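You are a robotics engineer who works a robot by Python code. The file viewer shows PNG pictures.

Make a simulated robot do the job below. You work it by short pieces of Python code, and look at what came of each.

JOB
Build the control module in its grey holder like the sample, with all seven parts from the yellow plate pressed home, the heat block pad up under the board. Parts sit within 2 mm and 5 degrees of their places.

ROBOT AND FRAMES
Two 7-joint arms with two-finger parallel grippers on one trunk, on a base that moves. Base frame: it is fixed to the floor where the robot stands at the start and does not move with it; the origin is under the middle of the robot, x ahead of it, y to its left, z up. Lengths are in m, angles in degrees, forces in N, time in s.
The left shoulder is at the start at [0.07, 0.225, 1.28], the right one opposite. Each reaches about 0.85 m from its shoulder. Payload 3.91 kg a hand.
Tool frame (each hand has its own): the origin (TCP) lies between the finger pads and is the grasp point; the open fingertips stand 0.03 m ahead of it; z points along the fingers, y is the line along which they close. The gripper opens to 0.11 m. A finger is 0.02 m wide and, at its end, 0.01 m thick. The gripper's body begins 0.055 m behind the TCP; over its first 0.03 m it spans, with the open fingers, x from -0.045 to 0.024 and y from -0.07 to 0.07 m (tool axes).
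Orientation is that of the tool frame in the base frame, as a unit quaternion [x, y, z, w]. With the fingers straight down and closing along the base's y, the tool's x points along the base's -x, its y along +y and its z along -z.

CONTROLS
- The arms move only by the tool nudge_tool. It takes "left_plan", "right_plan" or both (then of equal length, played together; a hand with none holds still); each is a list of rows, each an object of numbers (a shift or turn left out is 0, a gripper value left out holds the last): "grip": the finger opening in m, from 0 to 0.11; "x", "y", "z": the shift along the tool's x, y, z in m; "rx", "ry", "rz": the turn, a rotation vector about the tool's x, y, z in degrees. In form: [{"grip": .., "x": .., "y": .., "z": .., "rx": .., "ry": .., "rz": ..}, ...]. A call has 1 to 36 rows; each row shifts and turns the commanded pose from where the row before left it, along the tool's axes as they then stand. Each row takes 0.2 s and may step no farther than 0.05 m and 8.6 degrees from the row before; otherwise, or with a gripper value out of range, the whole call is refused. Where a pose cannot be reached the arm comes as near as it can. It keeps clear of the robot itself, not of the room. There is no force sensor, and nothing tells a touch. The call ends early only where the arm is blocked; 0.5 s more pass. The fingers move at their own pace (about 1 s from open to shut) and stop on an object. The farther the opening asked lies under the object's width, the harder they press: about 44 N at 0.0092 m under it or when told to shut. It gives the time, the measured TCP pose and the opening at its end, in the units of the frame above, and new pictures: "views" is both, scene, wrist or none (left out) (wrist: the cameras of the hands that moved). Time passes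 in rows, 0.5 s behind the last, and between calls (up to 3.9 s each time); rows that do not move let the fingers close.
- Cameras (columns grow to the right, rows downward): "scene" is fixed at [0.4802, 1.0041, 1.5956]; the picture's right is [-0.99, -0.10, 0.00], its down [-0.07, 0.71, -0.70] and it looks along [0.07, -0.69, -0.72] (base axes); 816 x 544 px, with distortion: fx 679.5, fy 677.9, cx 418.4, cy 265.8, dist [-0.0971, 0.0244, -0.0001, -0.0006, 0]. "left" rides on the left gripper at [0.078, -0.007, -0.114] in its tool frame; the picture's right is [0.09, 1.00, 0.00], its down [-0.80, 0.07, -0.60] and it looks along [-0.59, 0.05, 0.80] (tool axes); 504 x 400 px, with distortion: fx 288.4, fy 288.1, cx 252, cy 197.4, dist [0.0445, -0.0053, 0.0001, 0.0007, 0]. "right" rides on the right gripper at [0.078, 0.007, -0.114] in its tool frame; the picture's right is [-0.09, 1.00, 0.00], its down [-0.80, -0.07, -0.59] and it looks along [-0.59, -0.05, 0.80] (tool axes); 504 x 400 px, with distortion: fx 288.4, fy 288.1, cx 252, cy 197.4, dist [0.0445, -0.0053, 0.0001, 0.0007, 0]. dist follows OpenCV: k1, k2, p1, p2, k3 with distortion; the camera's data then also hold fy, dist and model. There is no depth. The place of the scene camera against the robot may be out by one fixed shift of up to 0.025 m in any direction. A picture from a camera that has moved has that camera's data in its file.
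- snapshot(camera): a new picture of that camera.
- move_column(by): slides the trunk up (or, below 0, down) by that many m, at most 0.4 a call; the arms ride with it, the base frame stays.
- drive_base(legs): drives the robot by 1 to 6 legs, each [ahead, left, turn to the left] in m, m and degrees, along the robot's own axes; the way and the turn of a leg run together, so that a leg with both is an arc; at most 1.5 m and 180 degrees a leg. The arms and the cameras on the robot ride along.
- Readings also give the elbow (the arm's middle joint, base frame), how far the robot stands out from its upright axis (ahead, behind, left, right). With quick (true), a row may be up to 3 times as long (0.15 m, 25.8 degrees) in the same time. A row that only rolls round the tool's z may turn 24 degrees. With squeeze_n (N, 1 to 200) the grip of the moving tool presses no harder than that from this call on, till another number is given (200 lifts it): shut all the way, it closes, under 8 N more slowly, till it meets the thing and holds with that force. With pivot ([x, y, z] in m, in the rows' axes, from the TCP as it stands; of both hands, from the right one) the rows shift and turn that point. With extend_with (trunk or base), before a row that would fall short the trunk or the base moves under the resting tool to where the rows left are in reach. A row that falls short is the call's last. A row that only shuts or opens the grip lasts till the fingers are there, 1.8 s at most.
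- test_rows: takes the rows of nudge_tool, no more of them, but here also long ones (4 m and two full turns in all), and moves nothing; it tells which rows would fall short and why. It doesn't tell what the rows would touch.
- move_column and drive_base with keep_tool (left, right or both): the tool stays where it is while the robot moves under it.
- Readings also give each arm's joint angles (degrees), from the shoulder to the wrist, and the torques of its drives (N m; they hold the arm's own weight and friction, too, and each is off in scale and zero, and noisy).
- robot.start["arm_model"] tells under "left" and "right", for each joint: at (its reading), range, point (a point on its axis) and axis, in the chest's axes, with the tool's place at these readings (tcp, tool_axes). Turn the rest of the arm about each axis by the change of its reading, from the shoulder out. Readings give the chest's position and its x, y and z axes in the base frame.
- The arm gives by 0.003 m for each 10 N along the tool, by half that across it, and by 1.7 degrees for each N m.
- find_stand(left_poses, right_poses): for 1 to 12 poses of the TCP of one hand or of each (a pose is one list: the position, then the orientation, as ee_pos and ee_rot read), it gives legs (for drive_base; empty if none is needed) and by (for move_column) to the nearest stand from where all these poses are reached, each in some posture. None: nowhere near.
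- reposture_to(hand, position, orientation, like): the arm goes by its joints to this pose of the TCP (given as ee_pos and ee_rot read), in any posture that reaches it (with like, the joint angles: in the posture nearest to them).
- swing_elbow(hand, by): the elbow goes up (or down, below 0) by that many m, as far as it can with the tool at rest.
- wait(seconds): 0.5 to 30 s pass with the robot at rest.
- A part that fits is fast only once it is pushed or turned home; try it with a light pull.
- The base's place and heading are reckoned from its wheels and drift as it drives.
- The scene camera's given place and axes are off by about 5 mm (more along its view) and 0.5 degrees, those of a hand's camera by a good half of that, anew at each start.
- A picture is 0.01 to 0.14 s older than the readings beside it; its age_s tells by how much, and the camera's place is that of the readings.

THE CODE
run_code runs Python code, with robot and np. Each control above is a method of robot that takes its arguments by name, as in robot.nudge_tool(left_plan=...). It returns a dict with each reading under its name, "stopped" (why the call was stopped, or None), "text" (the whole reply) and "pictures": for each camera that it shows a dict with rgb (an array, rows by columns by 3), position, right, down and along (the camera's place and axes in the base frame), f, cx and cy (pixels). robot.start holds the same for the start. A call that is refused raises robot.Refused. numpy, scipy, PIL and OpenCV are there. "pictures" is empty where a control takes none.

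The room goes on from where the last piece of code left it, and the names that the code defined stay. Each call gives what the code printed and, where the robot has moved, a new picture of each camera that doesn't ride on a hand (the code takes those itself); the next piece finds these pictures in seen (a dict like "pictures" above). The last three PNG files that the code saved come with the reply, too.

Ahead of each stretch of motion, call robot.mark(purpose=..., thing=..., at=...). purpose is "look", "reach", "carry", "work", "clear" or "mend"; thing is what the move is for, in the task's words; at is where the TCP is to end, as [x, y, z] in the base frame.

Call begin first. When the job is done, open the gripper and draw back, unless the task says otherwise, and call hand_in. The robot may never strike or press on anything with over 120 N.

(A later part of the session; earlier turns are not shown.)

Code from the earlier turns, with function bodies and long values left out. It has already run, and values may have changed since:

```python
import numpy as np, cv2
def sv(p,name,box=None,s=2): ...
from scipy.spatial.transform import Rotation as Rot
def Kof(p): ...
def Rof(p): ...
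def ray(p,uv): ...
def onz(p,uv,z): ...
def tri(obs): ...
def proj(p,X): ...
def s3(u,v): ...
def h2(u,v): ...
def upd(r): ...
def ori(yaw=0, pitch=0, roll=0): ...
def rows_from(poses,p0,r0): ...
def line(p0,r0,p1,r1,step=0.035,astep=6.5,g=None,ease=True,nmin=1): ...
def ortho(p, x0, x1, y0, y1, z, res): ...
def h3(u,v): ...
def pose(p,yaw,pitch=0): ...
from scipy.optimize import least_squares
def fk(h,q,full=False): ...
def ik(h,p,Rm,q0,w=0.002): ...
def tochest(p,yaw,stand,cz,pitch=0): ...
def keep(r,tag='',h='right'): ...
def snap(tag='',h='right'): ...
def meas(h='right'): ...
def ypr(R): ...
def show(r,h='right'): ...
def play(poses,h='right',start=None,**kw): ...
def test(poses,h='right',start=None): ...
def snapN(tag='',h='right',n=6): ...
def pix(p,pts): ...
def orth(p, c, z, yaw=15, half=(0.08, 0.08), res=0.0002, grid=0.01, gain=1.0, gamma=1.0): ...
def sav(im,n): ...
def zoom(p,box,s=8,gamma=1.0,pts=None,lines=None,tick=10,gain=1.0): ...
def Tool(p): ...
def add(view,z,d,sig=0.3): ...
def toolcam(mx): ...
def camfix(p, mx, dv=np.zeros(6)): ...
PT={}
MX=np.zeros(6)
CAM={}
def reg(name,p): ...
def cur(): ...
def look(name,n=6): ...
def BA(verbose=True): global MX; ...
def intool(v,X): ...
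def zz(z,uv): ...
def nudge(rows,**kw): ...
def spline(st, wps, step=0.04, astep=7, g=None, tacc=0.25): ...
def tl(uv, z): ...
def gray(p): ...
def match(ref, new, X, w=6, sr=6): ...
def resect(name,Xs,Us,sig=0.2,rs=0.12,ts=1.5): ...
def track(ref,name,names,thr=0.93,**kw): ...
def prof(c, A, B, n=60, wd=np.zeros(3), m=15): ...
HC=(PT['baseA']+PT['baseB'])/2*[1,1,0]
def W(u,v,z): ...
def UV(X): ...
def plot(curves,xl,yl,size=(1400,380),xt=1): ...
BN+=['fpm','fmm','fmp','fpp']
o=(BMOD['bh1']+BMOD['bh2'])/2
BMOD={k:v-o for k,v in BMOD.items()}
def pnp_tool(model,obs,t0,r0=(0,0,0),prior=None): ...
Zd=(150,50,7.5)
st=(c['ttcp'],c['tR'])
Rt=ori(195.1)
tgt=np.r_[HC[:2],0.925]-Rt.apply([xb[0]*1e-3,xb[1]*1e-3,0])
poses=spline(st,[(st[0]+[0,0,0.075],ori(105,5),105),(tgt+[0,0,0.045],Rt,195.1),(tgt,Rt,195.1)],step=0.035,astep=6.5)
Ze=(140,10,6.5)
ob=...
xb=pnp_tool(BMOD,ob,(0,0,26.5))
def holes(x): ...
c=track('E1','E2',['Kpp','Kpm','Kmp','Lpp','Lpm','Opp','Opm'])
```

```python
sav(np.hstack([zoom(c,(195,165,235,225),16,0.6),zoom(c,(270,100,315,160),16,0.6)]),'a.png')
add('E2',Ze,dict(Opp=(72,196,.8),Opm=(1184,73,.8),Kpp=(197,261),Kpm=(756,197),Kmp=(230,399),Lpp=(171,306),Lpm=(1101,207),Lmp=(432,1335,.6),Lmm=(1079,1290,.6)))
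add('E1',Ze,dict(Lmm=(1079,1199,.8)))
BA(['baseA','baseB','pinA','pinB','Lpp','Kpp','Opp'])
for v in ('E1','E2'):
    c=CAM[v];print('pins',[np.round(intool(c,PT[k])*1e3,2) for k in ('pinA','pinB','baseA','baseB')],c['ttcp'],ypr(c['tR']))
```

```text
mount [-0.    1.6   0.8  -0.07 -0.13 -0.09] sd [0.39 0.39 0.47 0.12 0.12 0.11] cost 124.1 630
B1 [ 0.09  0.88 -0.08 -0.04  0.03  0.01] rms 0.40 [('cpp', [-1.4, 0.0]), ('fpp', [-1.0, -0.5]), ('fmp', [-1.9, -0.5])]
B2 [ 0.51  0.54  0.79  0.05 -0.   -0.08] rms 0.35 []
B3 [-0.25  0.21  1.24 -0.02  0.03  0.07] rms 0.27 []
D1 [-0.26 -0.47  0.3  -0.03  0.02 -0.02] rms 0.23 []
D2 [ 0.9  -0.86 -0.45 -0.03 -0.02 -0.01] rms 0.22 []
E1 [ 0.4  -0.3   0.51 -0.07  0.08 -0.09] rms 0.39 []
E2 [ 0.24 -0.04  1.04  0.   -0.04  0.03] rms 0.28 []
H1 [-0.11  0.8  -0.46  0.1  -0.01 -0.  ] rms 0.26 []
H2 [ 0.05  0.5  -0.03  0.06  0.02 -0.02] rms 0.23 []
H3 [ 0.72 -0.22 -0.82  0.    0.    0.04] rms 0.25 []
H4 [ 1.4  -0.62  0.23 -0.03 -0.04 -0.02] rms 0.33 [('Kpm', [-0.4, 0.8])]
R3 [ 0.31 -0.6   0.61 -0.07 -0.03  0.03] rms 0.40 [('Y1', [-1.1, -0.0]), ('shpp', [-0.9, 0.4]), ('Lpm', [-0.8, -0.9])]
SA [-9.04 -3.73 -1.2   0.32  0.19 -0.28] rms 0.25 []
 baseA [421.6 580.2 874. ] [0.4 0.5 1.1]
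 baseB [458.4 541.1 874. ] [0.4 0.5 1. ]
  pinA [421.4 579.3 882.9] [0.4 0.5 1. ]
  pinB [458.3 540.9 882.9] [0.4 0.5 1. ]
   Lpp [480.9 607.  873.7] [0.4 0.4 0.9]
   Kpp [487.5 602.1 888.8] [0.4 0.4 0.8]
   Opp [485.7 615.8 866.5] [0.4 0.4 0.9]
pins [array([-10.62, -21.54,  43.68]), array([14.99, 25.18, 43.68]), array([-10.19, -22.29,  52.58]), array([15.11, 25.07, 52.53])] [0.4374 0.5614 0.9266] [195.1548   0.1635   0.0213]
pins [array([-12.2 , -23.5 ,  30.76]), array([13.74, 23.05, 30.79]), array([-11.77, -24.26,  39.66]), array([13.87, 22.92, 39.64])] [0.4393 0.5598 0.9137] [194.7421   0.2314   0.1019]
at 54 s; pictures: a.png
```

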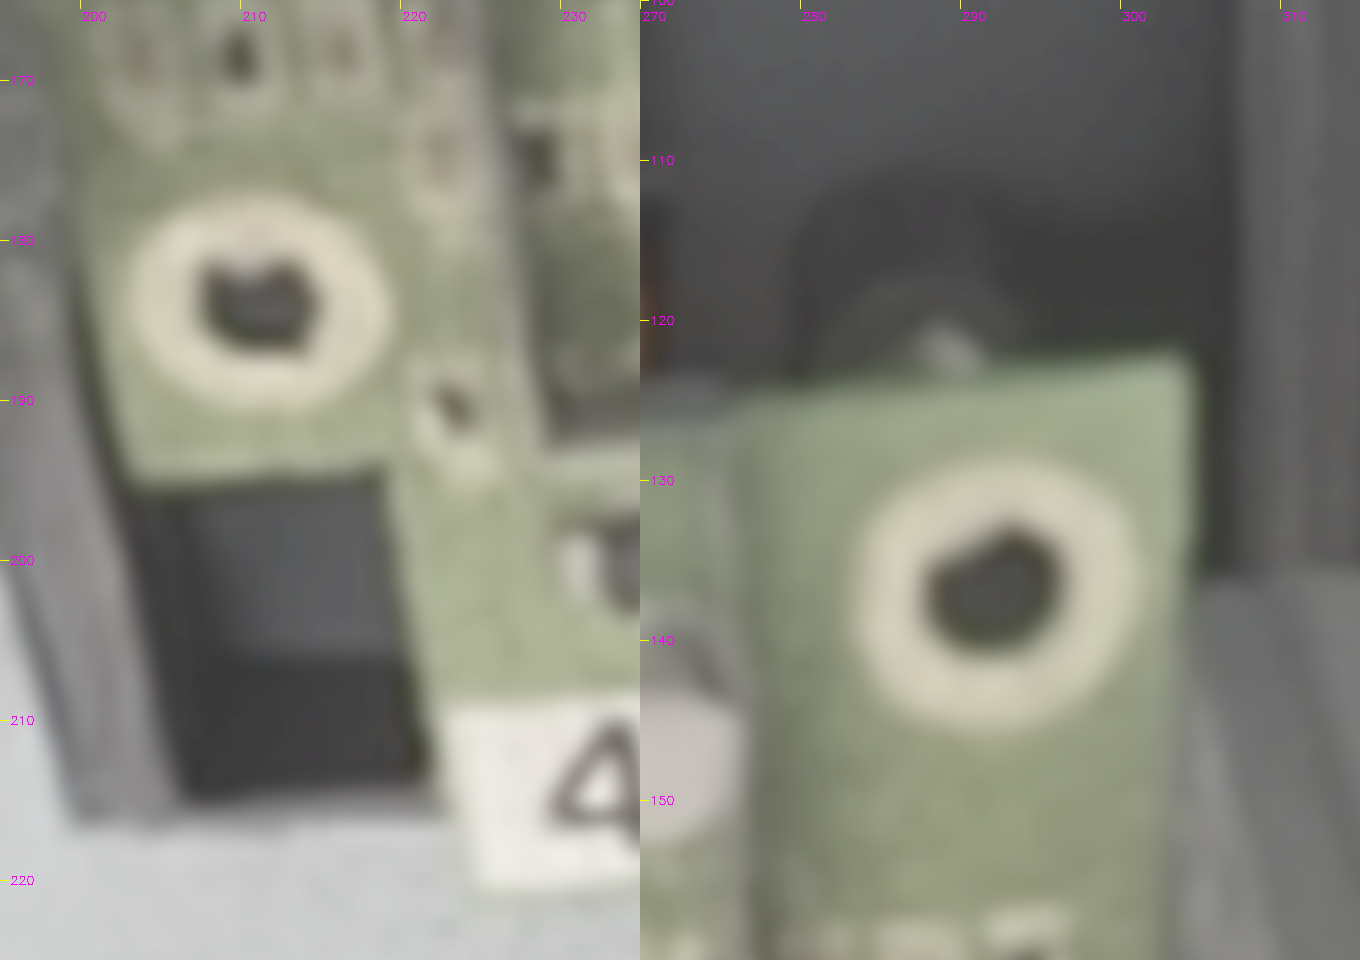

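```python
r=nudge([dict(x=0.8,y=-0.4,z=0.5),dict(z=1.5),dict(z=2),dict(z=2)])
c=look('E3'); c=track('E2','E3',['Kpp','Kpm','Kmp','Lpp','Lpm','Opp','Opm','Lmp','Lmm'])
print('pins',[np.round(intool(c,PT[k])*1e3,2) for k in ('pinA','pinB','baseA','baseB')])
sav(zoom(c,(140,10,360,240),6.5,0.7),'a.png')
```

```text
t 55.4 stopped None pos [0.4405, 0.5599, 0.9065] ypr [194.7    0.36   0.07] grip 0.058
 joints [76.1, 29.7, -118.9, 124.3, -65.7, -29.6, 7.8] tq [15.98, 0.51, 6.15, 3.85, -0.03, -0.41, 0.07] chest [0.1773, 0.5649, 1.3478]
pic 24 right E3 noise 5.9655414
 cam tcp [440.4 560.4 906.7] [194.68   0.33  -0.01]
 E3 tcp [440.47 560.94 907.23] [194.75   0.31   0.04] n 9 rms 0.25
pins [array([-13.66, -22.67,  24.35]), array([12.28, 23.87, 24.29]), array([-13.21, -23.43,  33.24]), array([12.42, 23.75, 33.14])]
at 55 s; pictures: scene, a.png
```

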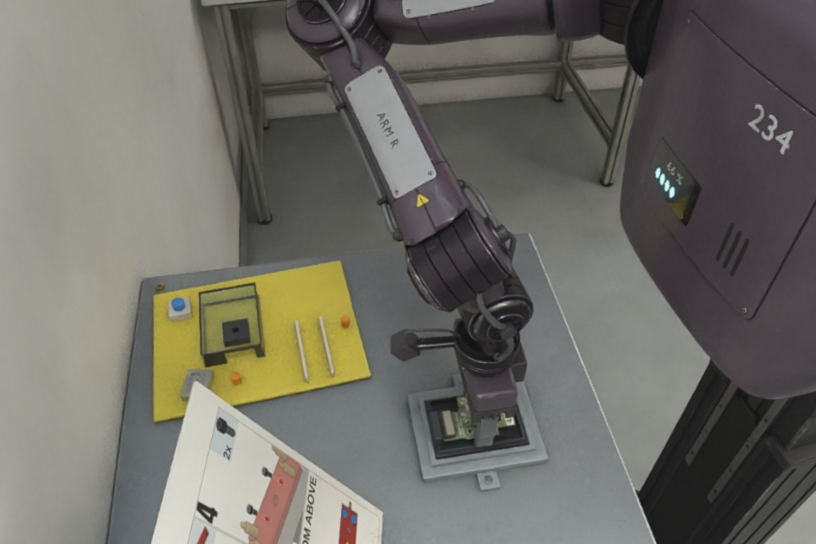

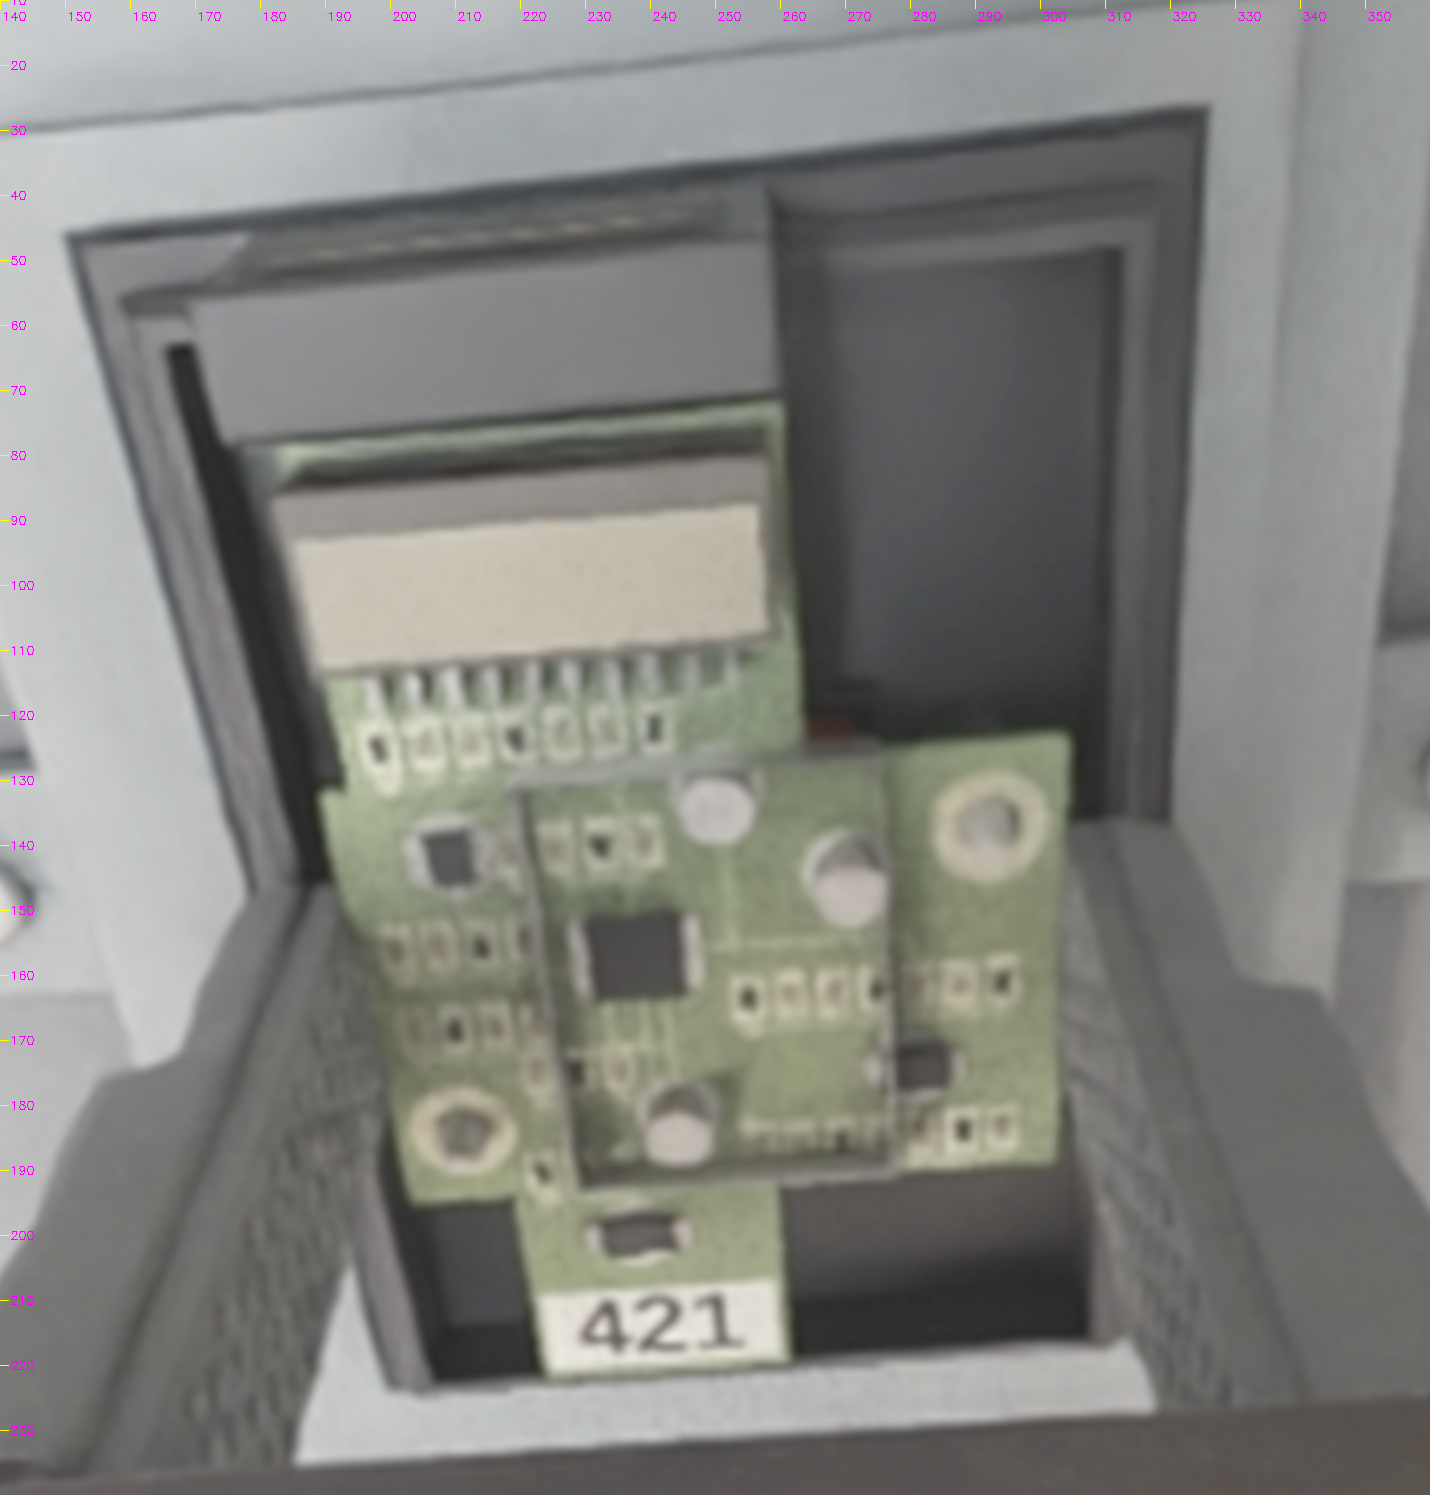

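```python
r=nudge([dict(x=-0.3,y=0.2,z=1.5),dict(z=1.5),{},dict(grip=63),dict(z=-4),dict(z=-3.5)])
c=look('E4'); c=track('E3','E4',['Kpp','Kpm','Kmp','Lpp','Lpm','Opp','Opm','Lmp','Lmm'])
sav(zoom(c,(140,10,360,240),6.5,0.7),'a.png')
```

```text
t 57.4 stopped None pos [0.4416, 0.5589, 0.9115] ypr [194.82   0.01   0.11] grip 0.0629
 joints [76.6, 30.0, -118.5, 125.2, -66.6, -29.4, 8.6] tq [14.9, -0.18, 5.75, 4.67, 0.02, -0.07, 0.06] chest [0.1777, 0.565, 1.3478]
pic 25 right E4 noise 6.559338
 cam tcp [440.6 560.4 911.2] [194.81   0.24   0.08]
 E4 tcp [441.69 559.28 911.31] [194.81   0.35  -0.02] n 9 rms 0.48
at 57 s; pictures: scene, a.png
```

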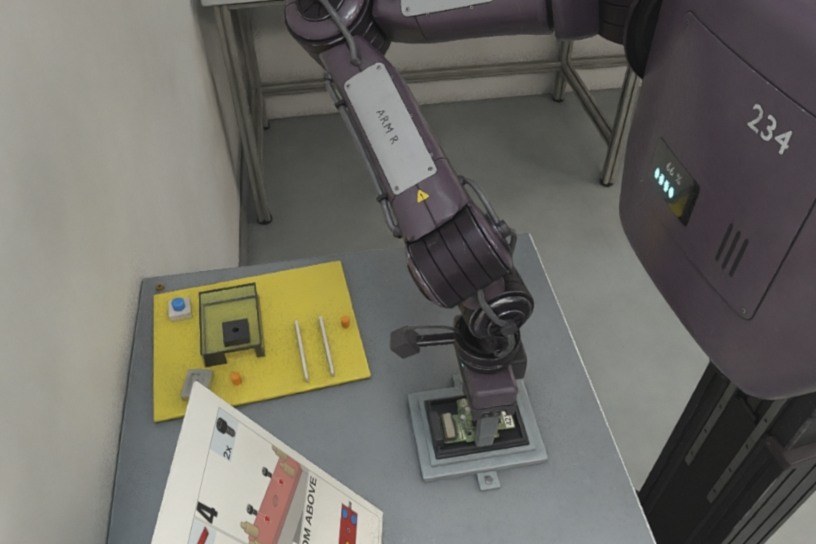

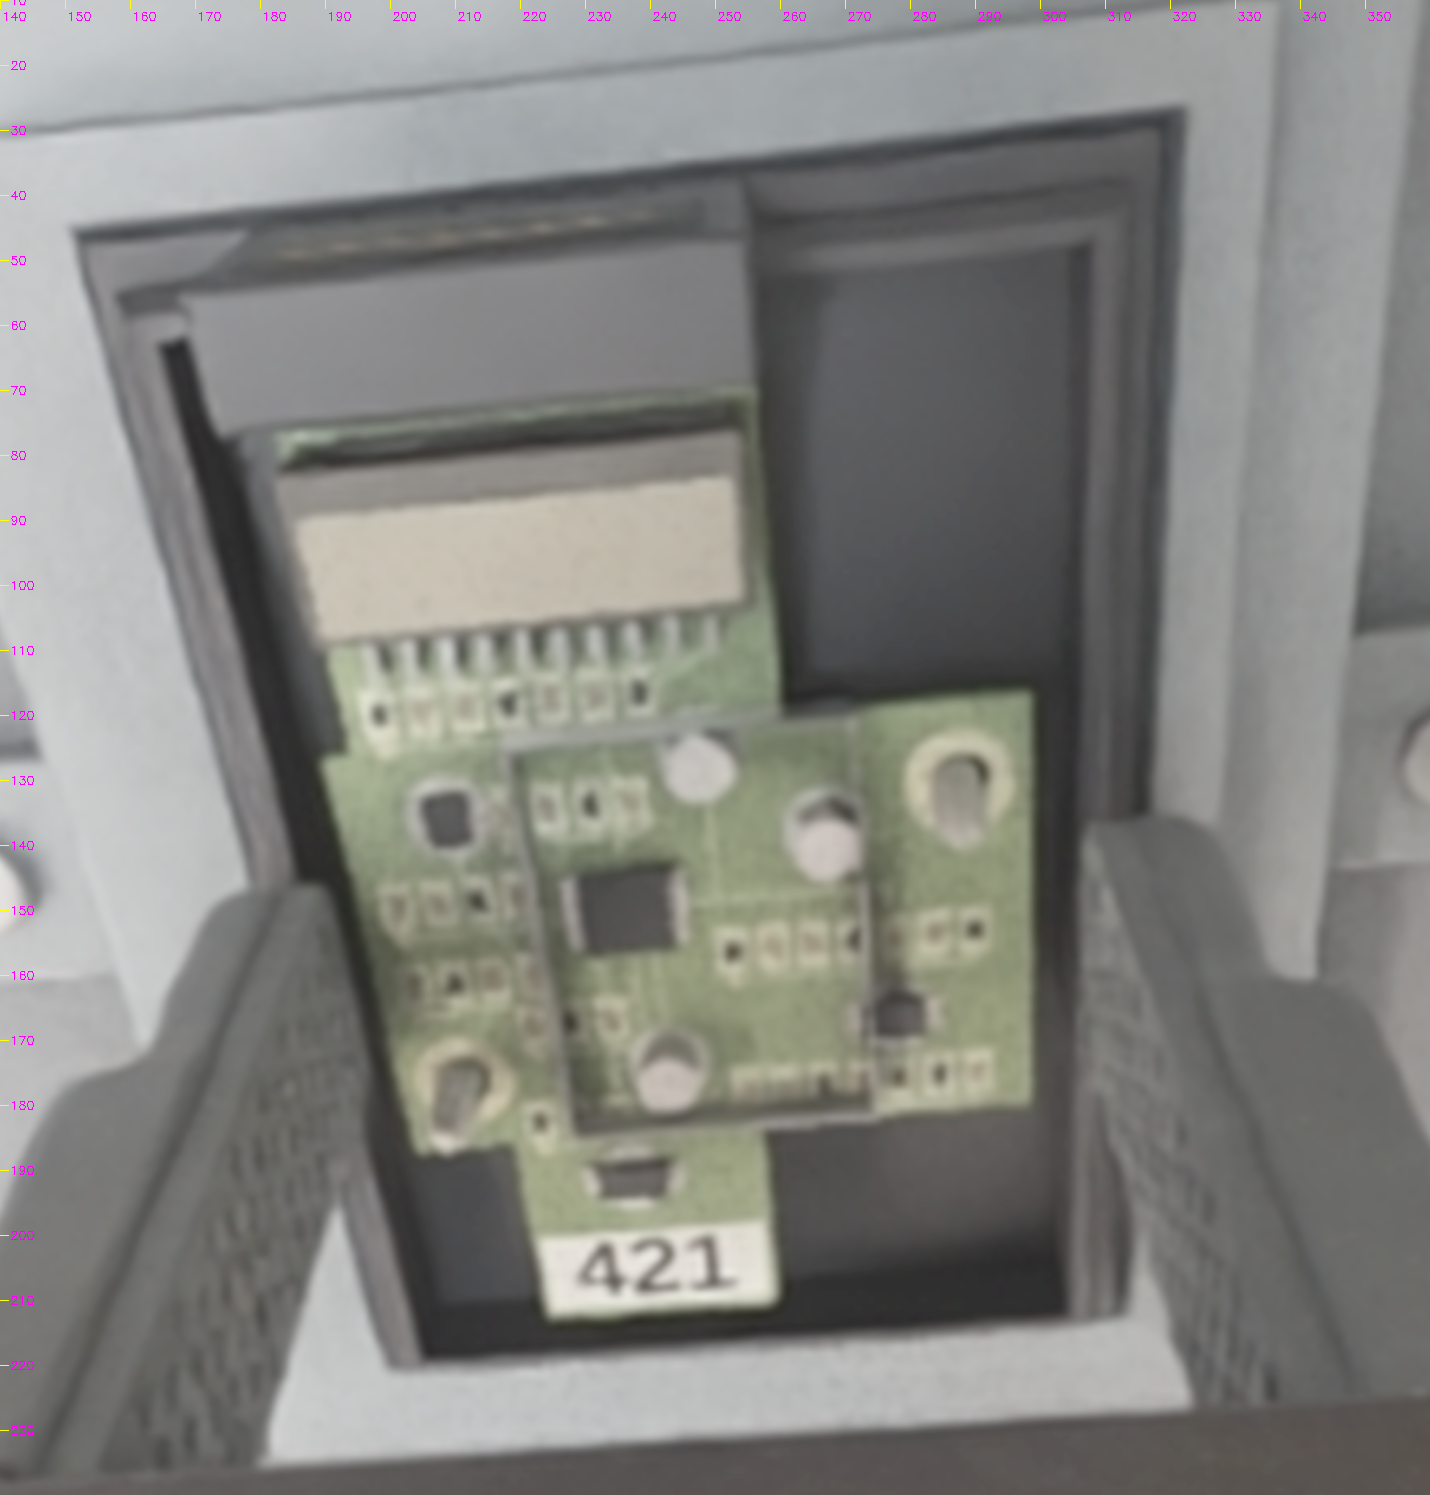

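```python
HOUS=['Kpp','Kpm','Kmp','Lpp','Lpm','Lmp','Lmm']
c=track('E2','E4',HOUS)
ob={k:zz(Ze,v) for k,v in dict(bh2=(961,781),bh1=(464,1081),chip=(626,911),lab1=(779,1304),lab2=(547,1320),bmm=(1033,691),bmp=(1033,1103),bpp=(415,1153),bpm=(321,761),cpm=(297,521),cmm=(733,475),cmp=(743,597),cpp=(319,642),c1=(447,820),c2=(896,1016),c3=(633,1179)).items()}
xb=pnp_tool(BMOD,ob,(0,0,35))
def t2w(c,X): return c['ttcp']+c['tR'].apply(np.array(X)*1e-3)
print('board centre',UV(t2w(c,xb[:3])),'normal tilt',ypr(c['tR']*Rot.from_rotvec(xb[3:],degrees=True)))
print('pins',[np.round(intool(c,PT[k])*1e3,2) for k in ('pinA','pinB','baseA','baseB','Lpp')],holes(xb))
```

```text
E4 tcp [441.46 559.41 911.36] [194.82   0.28   0.07] n 7 rms 0.26
 in tool [-0.22 -1.33 34.38  0.31  0.65  0.02] sd [0.25 0.07 0.48 0.32 0.38 0.11] rms 0.41
board centre [  1.1296  -0.3069 876.9848] normal tilt [194.7981  -0.3669  -0.241 ]
pins [array([-14.19, -24.45,  28.45]), array([11.69, 22.13, 28.44]), array([-13.74, -25.2 ,  37.35]), array([11.83, 22.01, 37.29]), array([ 50.51, -35.97,  37.36])] [array([-13.3022, -24.5668,  34.4008]), array([12.8663, 21.9013, 34.3544])]
at 57 s; pictures: none, as the robot has not moved
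```

```python
robot.mark(purpose='work',thing='the board',at=[0.4400,0.5605,0.9055])
r=nudge([dict(x=-0.7,y=-1.3,grip=52.5),{},{},dict(z=1.5),dict(z=3),dict(z=3),dict(z=3),dict(z=2.5)])
c=look('E5'); c=track('E4','E5',HOUS)
sav(zoom(c,(140,10,360,240),6.5,0.7),'a.png')
```

```text
t 59.3 stopped None pos [0.4402, 0.5614, 0.9073] ypr [194.82  -0.11   0.01] grip 0.0523
 joints [75.8, 29.6, -118.6, 124.2, -66.0, -29.9, 8.0] tq [7.67, -0.48, 1.58, -1.24, 1.27, -0.19, -0.04] chest [0.1751, 0.5642, 1.3485]
pic 26 right E5 noise 2.6895075
 cam tcp [440.2 563.7 907. ] [194.67  -0.01  -0.03]
 unmatched [('Kpp', 0), ('Kpm', 0), ('Kmp', 0), ('Lmm', 0)]
 E5 tcp [439.96 561.24 907.4 ] [194.81  -0.04  -0.01] n 3 rms 0.06
at 59 s; pictures: scene, a.png
```

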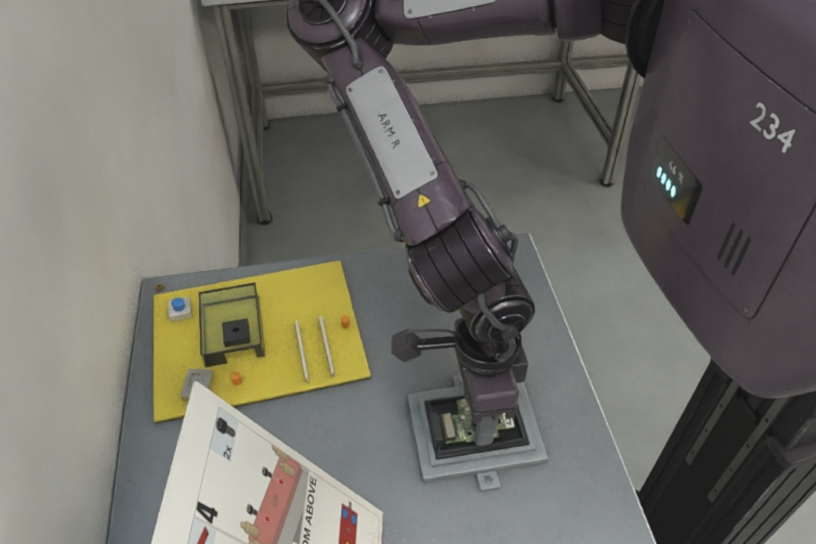

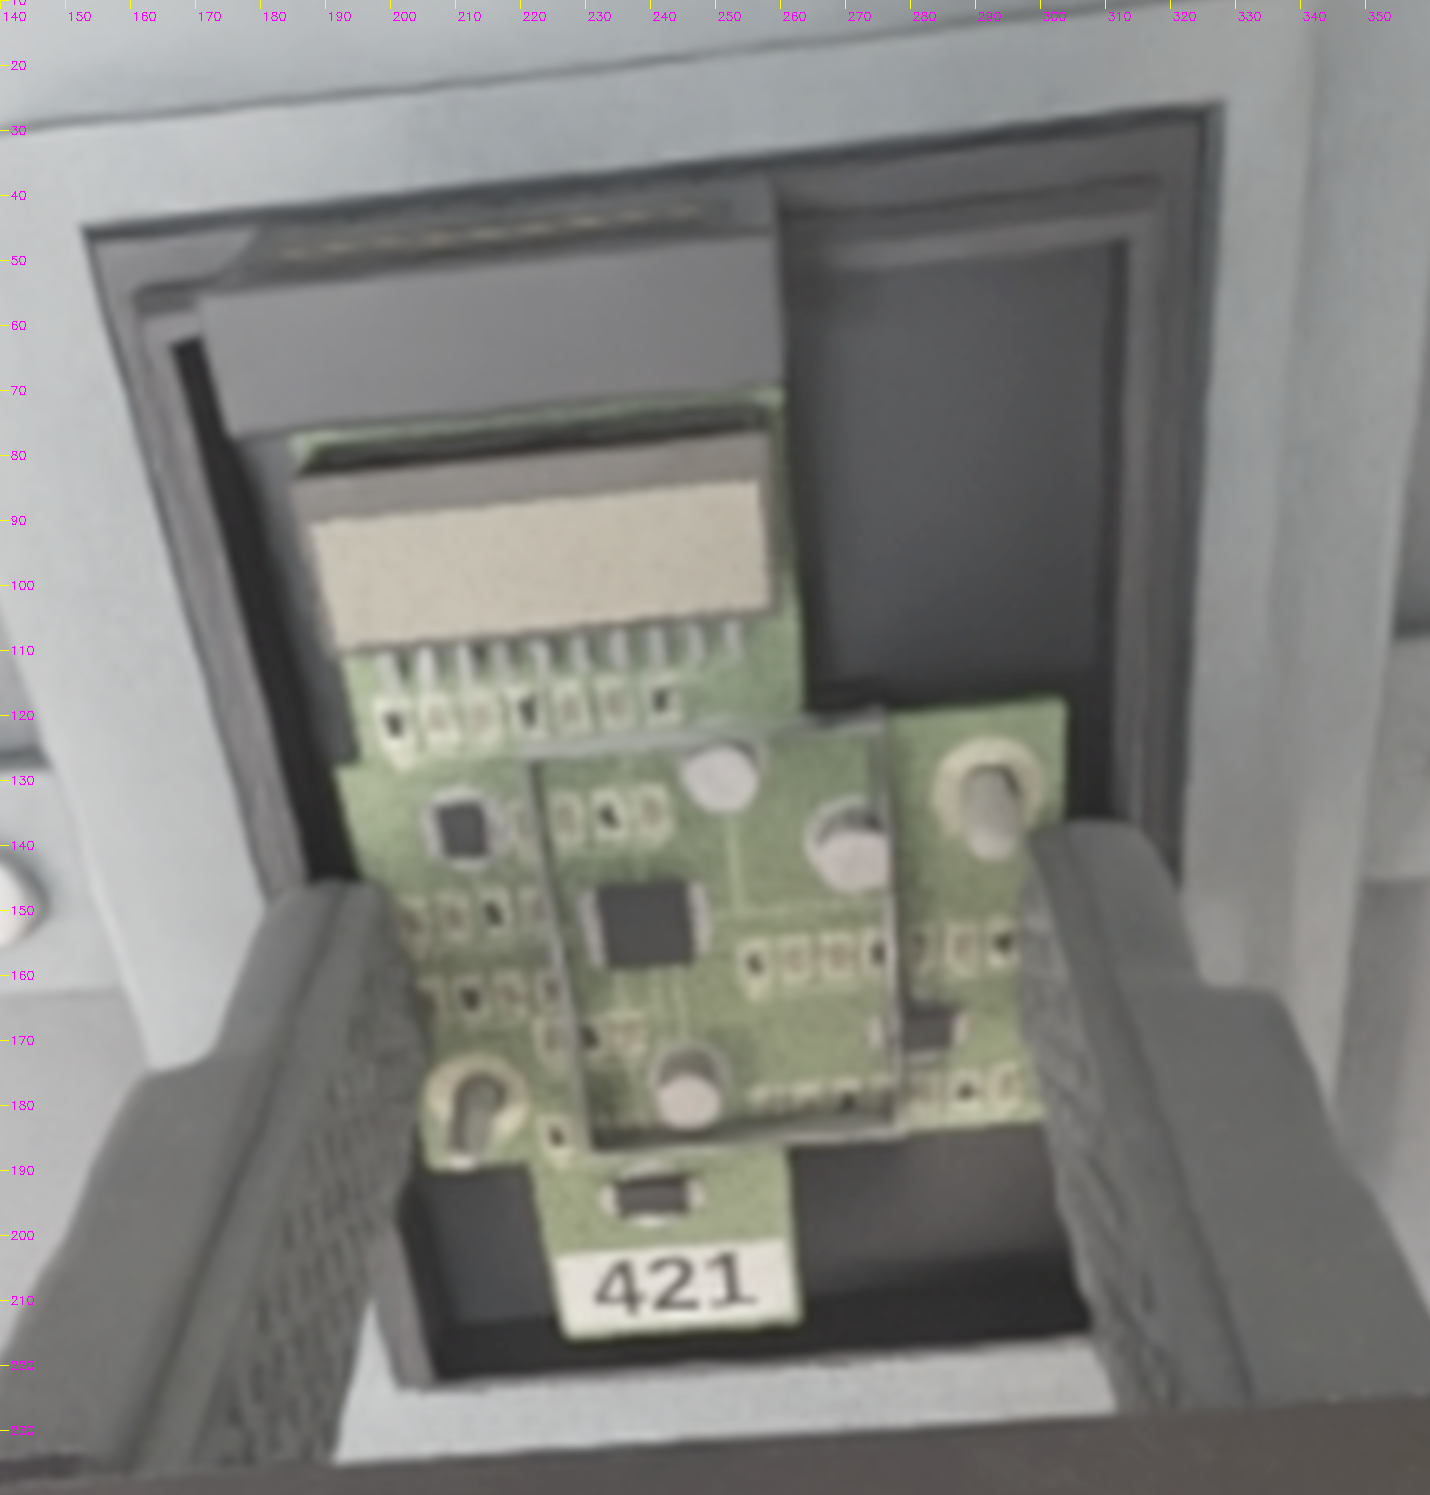

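```python
c=track('E4','E5',HOUS)
ob={k:zz(Ze,v) for k,v in dict(bh2=(989,792),bh1=(476,1097),chip=(645,924),lab1=(802,1323),lab2=(565,1340),bmm=(1066,700),bpp=(428,1169),bpm=(335,769),cpm=(309,523),cmm=(758,480),cmp=(770,605),cpp=(337,649),c1=(462,828),c3=(653,1197)).items()}
xb=pnp_tool(BMOD,ob,(0,0,30))
print('board centre',UV(t2w(c,xb[:3])),'normal tilt',ypr(c['tR']*Rot.from_rotvec(xb[3:],degrees=True)))
for k,uv in dict(fpm=(522,755),fmm=(887,727),fmp=(903,1133),fpp=(587,1155)).items():
    print(k,[np.round(UV(t2w(c,tl(zz(Ze,uv),z))),1) for z in (26,27)])
sav(zoom(c,(205,105,290,200),15,0.8),'a.png')
SC=snapN(h='scene',n=6);sav(zoom(SC,(145,255,380,430),6),'b.png')
```

```text
unmatched [('Lmm', 0)]
 E5 tcp [440.16 561.19 907.33] [194.77   0.01  -0.02] n 6 rms 0.10
 in tool [ 0.58  0.66 30.1  -0.38  0.59 -0.  ] sd [0.2  0.08 0.38 0.4  0.31 0.13] rms 0.39
board centre [  1.2856  -0.1862 877.2322] normal tilt [194.7773  -0.5798   0.3563]
fpm [array([ 22.3,  13.1, 881.3]), array([ 21.9,  13.3, 880.3])]
fmm [array([ 21.9, -15.3, 881.3]), array([ 21.5, -15.3, 880.3])]
fmp [array([-16. , -15.1, 881.3]), array([-16.6, -15.1, 880.3])]
fpp [array([-15.7,  13.3, 881.3]), array([-16.4,  13.5, 880.3])]
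at 59 s; pictures: a.png, b.png
```

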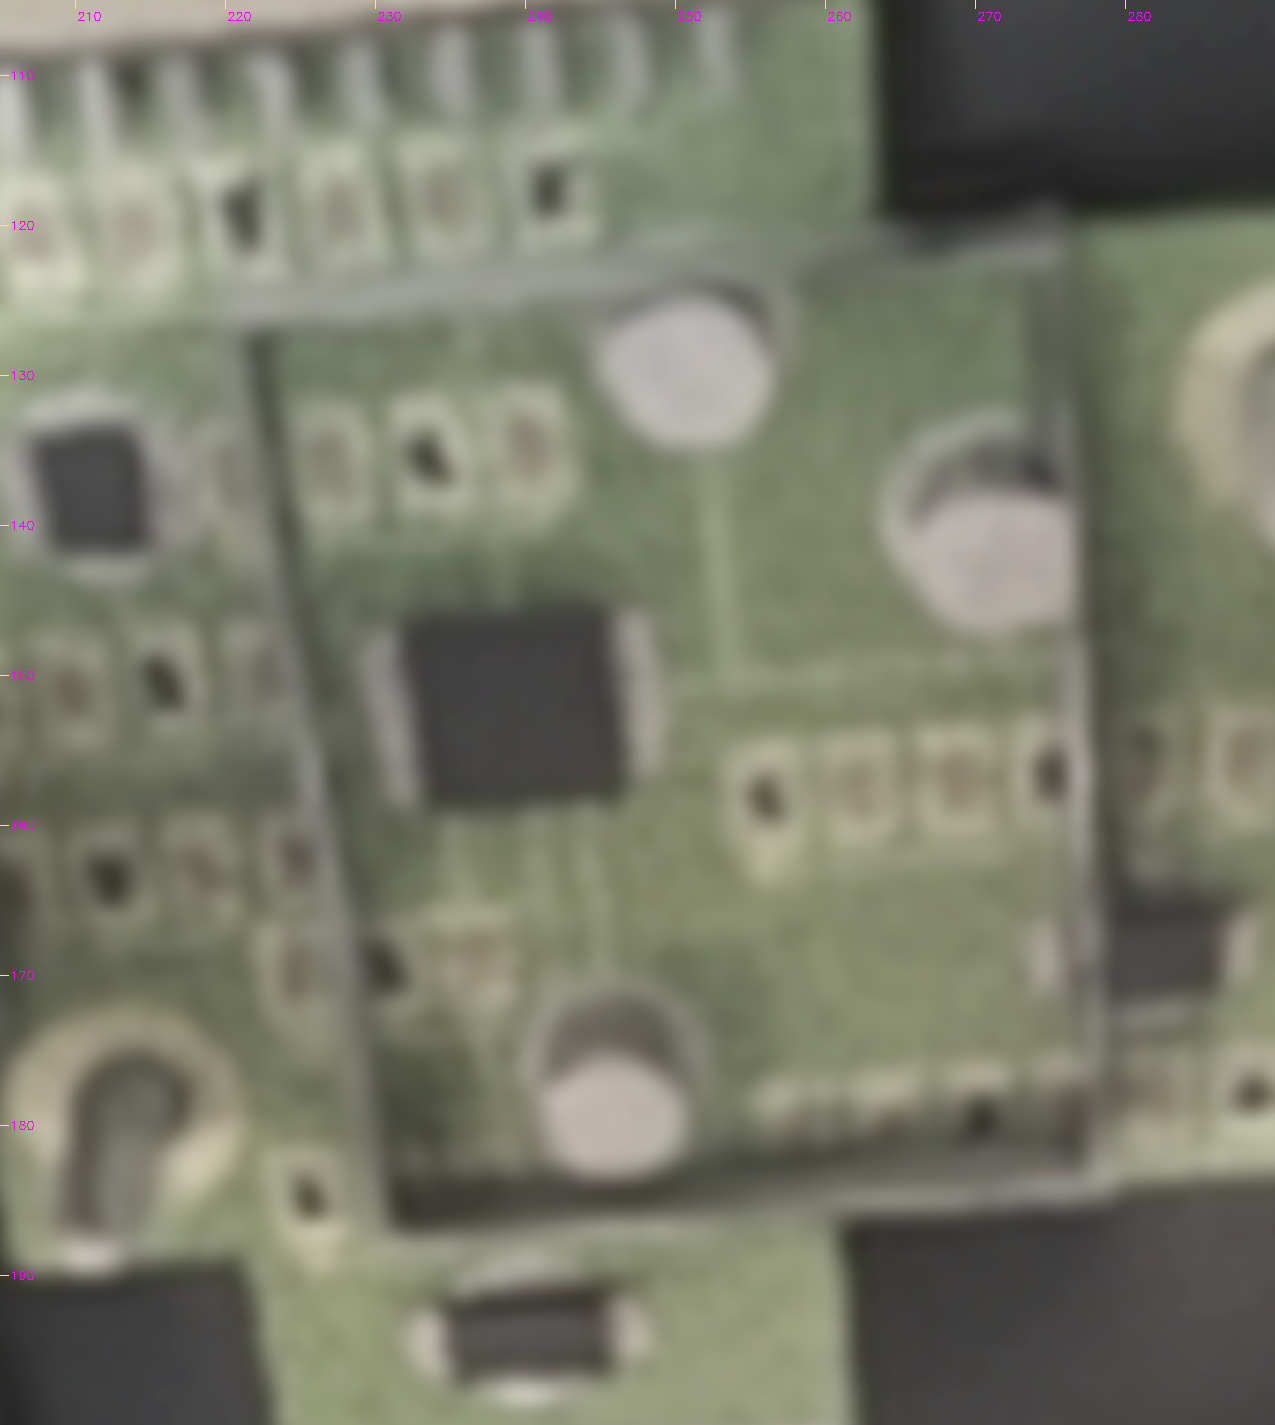

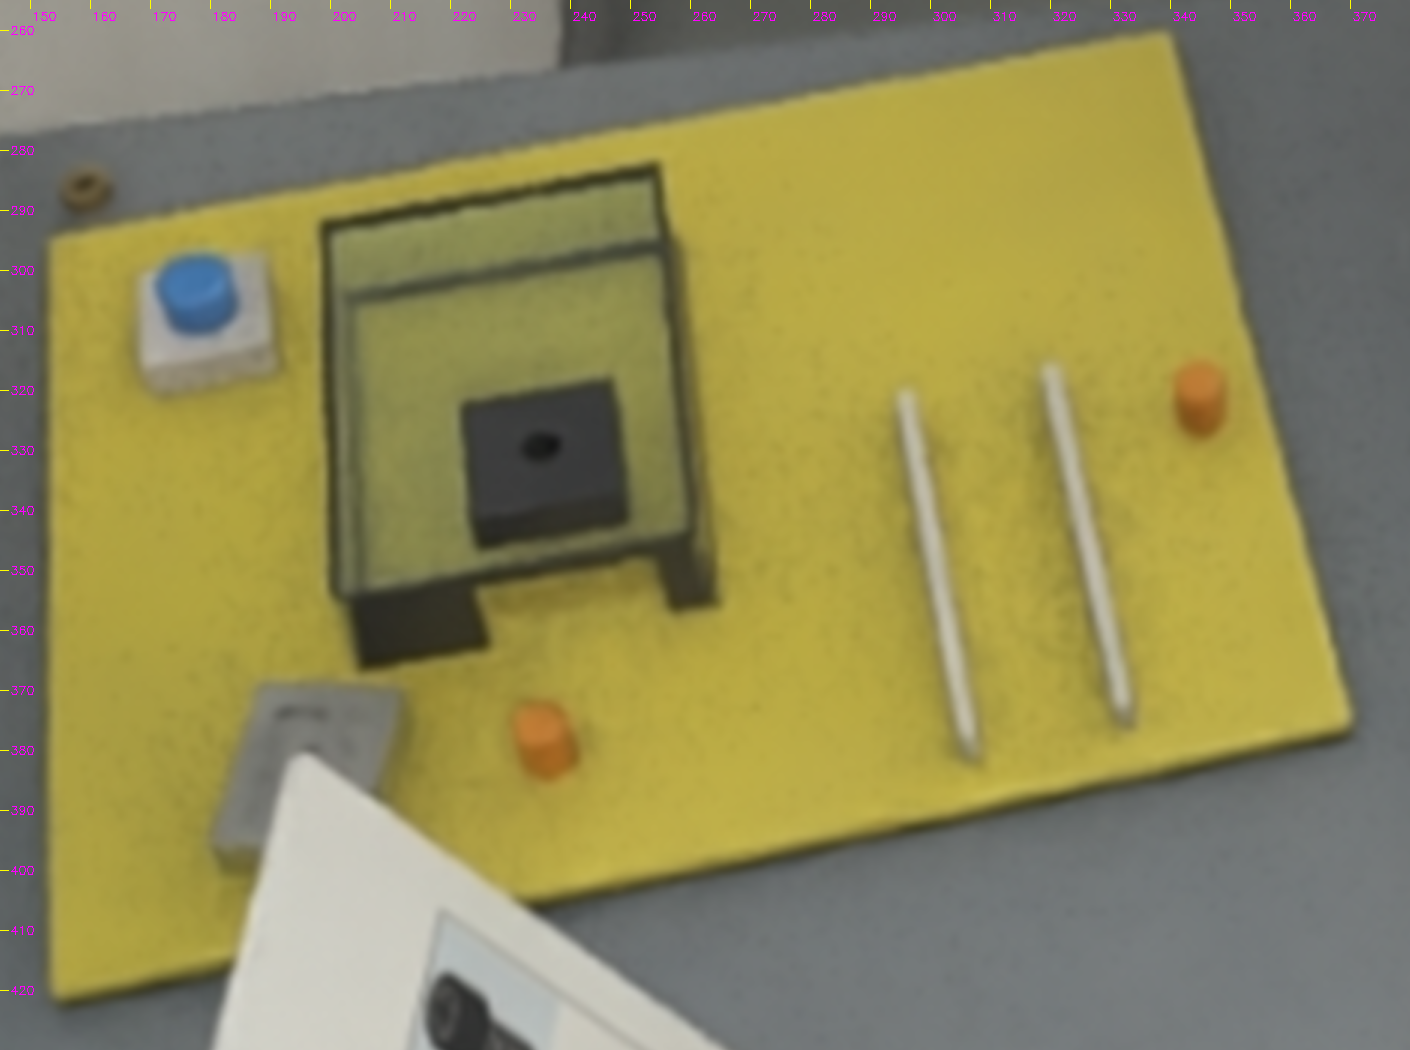

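```python
BRD=(t2w(c,xb[:3]),c['tR']*Rot.from_rotvec(xb[3:],degrees=True))
robot.mark(purpose='clear',thing='the board',at=[0.440,0.561,0.935])
# commanded pose lies about 9 mm under the measured one (the press)
st=(c['ttcp']-[0,0,0.009],c['tR'])
shc=(PT['shmm']+PT['shpp'])/2;print(shc,PT['shmm'],PT['shpm'],PT['shpp'])
tgt=np.array([shc[0],shc[1],0.910]);Rt=ori(274)
up=line(*st,st[0]+[0,0,0.03],st[1],step=0.012,ease=False)
poses=spline((up[-1][0],up[-1][1]),[(up[-1][0]+[0,0,0.04],ori(197),197),(tgt+[0,0,0.065],Rt,274),(tgt,Rt,274)],g=0.042)
print(len(poses),[np.round(p[0],3) for p in poses[-6:]])
if test(up+poses,start=st):
    robot.mark(purpose='reach',thing='the shield',at=[float(shc[0]),float(shc[1]),0.891])
    r=play(up+poses,start=st); c=look('F1'); sav(zoom(c,(150,60,350,240),7.5,0.9),'a.png'); sv(c,'b.png',s=3)
```

```text
[0.8011 0.5402 0.8654] [0.7864 0.5182 0.8654] [0.819  0.5203 0.8654] [0.8158 0.5623 0.8654]
17 [array([0.722, 0.545, 0.966]), array([0.747, 0.543, 0.961]), array([0.769, 0.542, 0.952]), array([0.788, 0.541, 0.94 ]), array([0.799, 0.54 , 0.924]), array([0.801, 0.54 , 0.91 ])]
every row is in reach
t 63.8 stopped None pos [0.7994, 0.5401, 0.9087] ypr [273.89   0.01   0.16] grip 0.0425
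 joints [87.3, 27.0, -125.0, 62.9, -55.8, 13.2, -121.7] tq [26.15, 0.51, 6.14, -2.85, 0.13, -0.15, 0.1] chest [0.1793, 0.5653, 1.3494]
pic 27 right F1 noise 2.1794653
 cam tcp [799.3 543.  908.9] [273.87   0.08   0.  ]
at 64 s; pictures: scene, a.png, b.png
```

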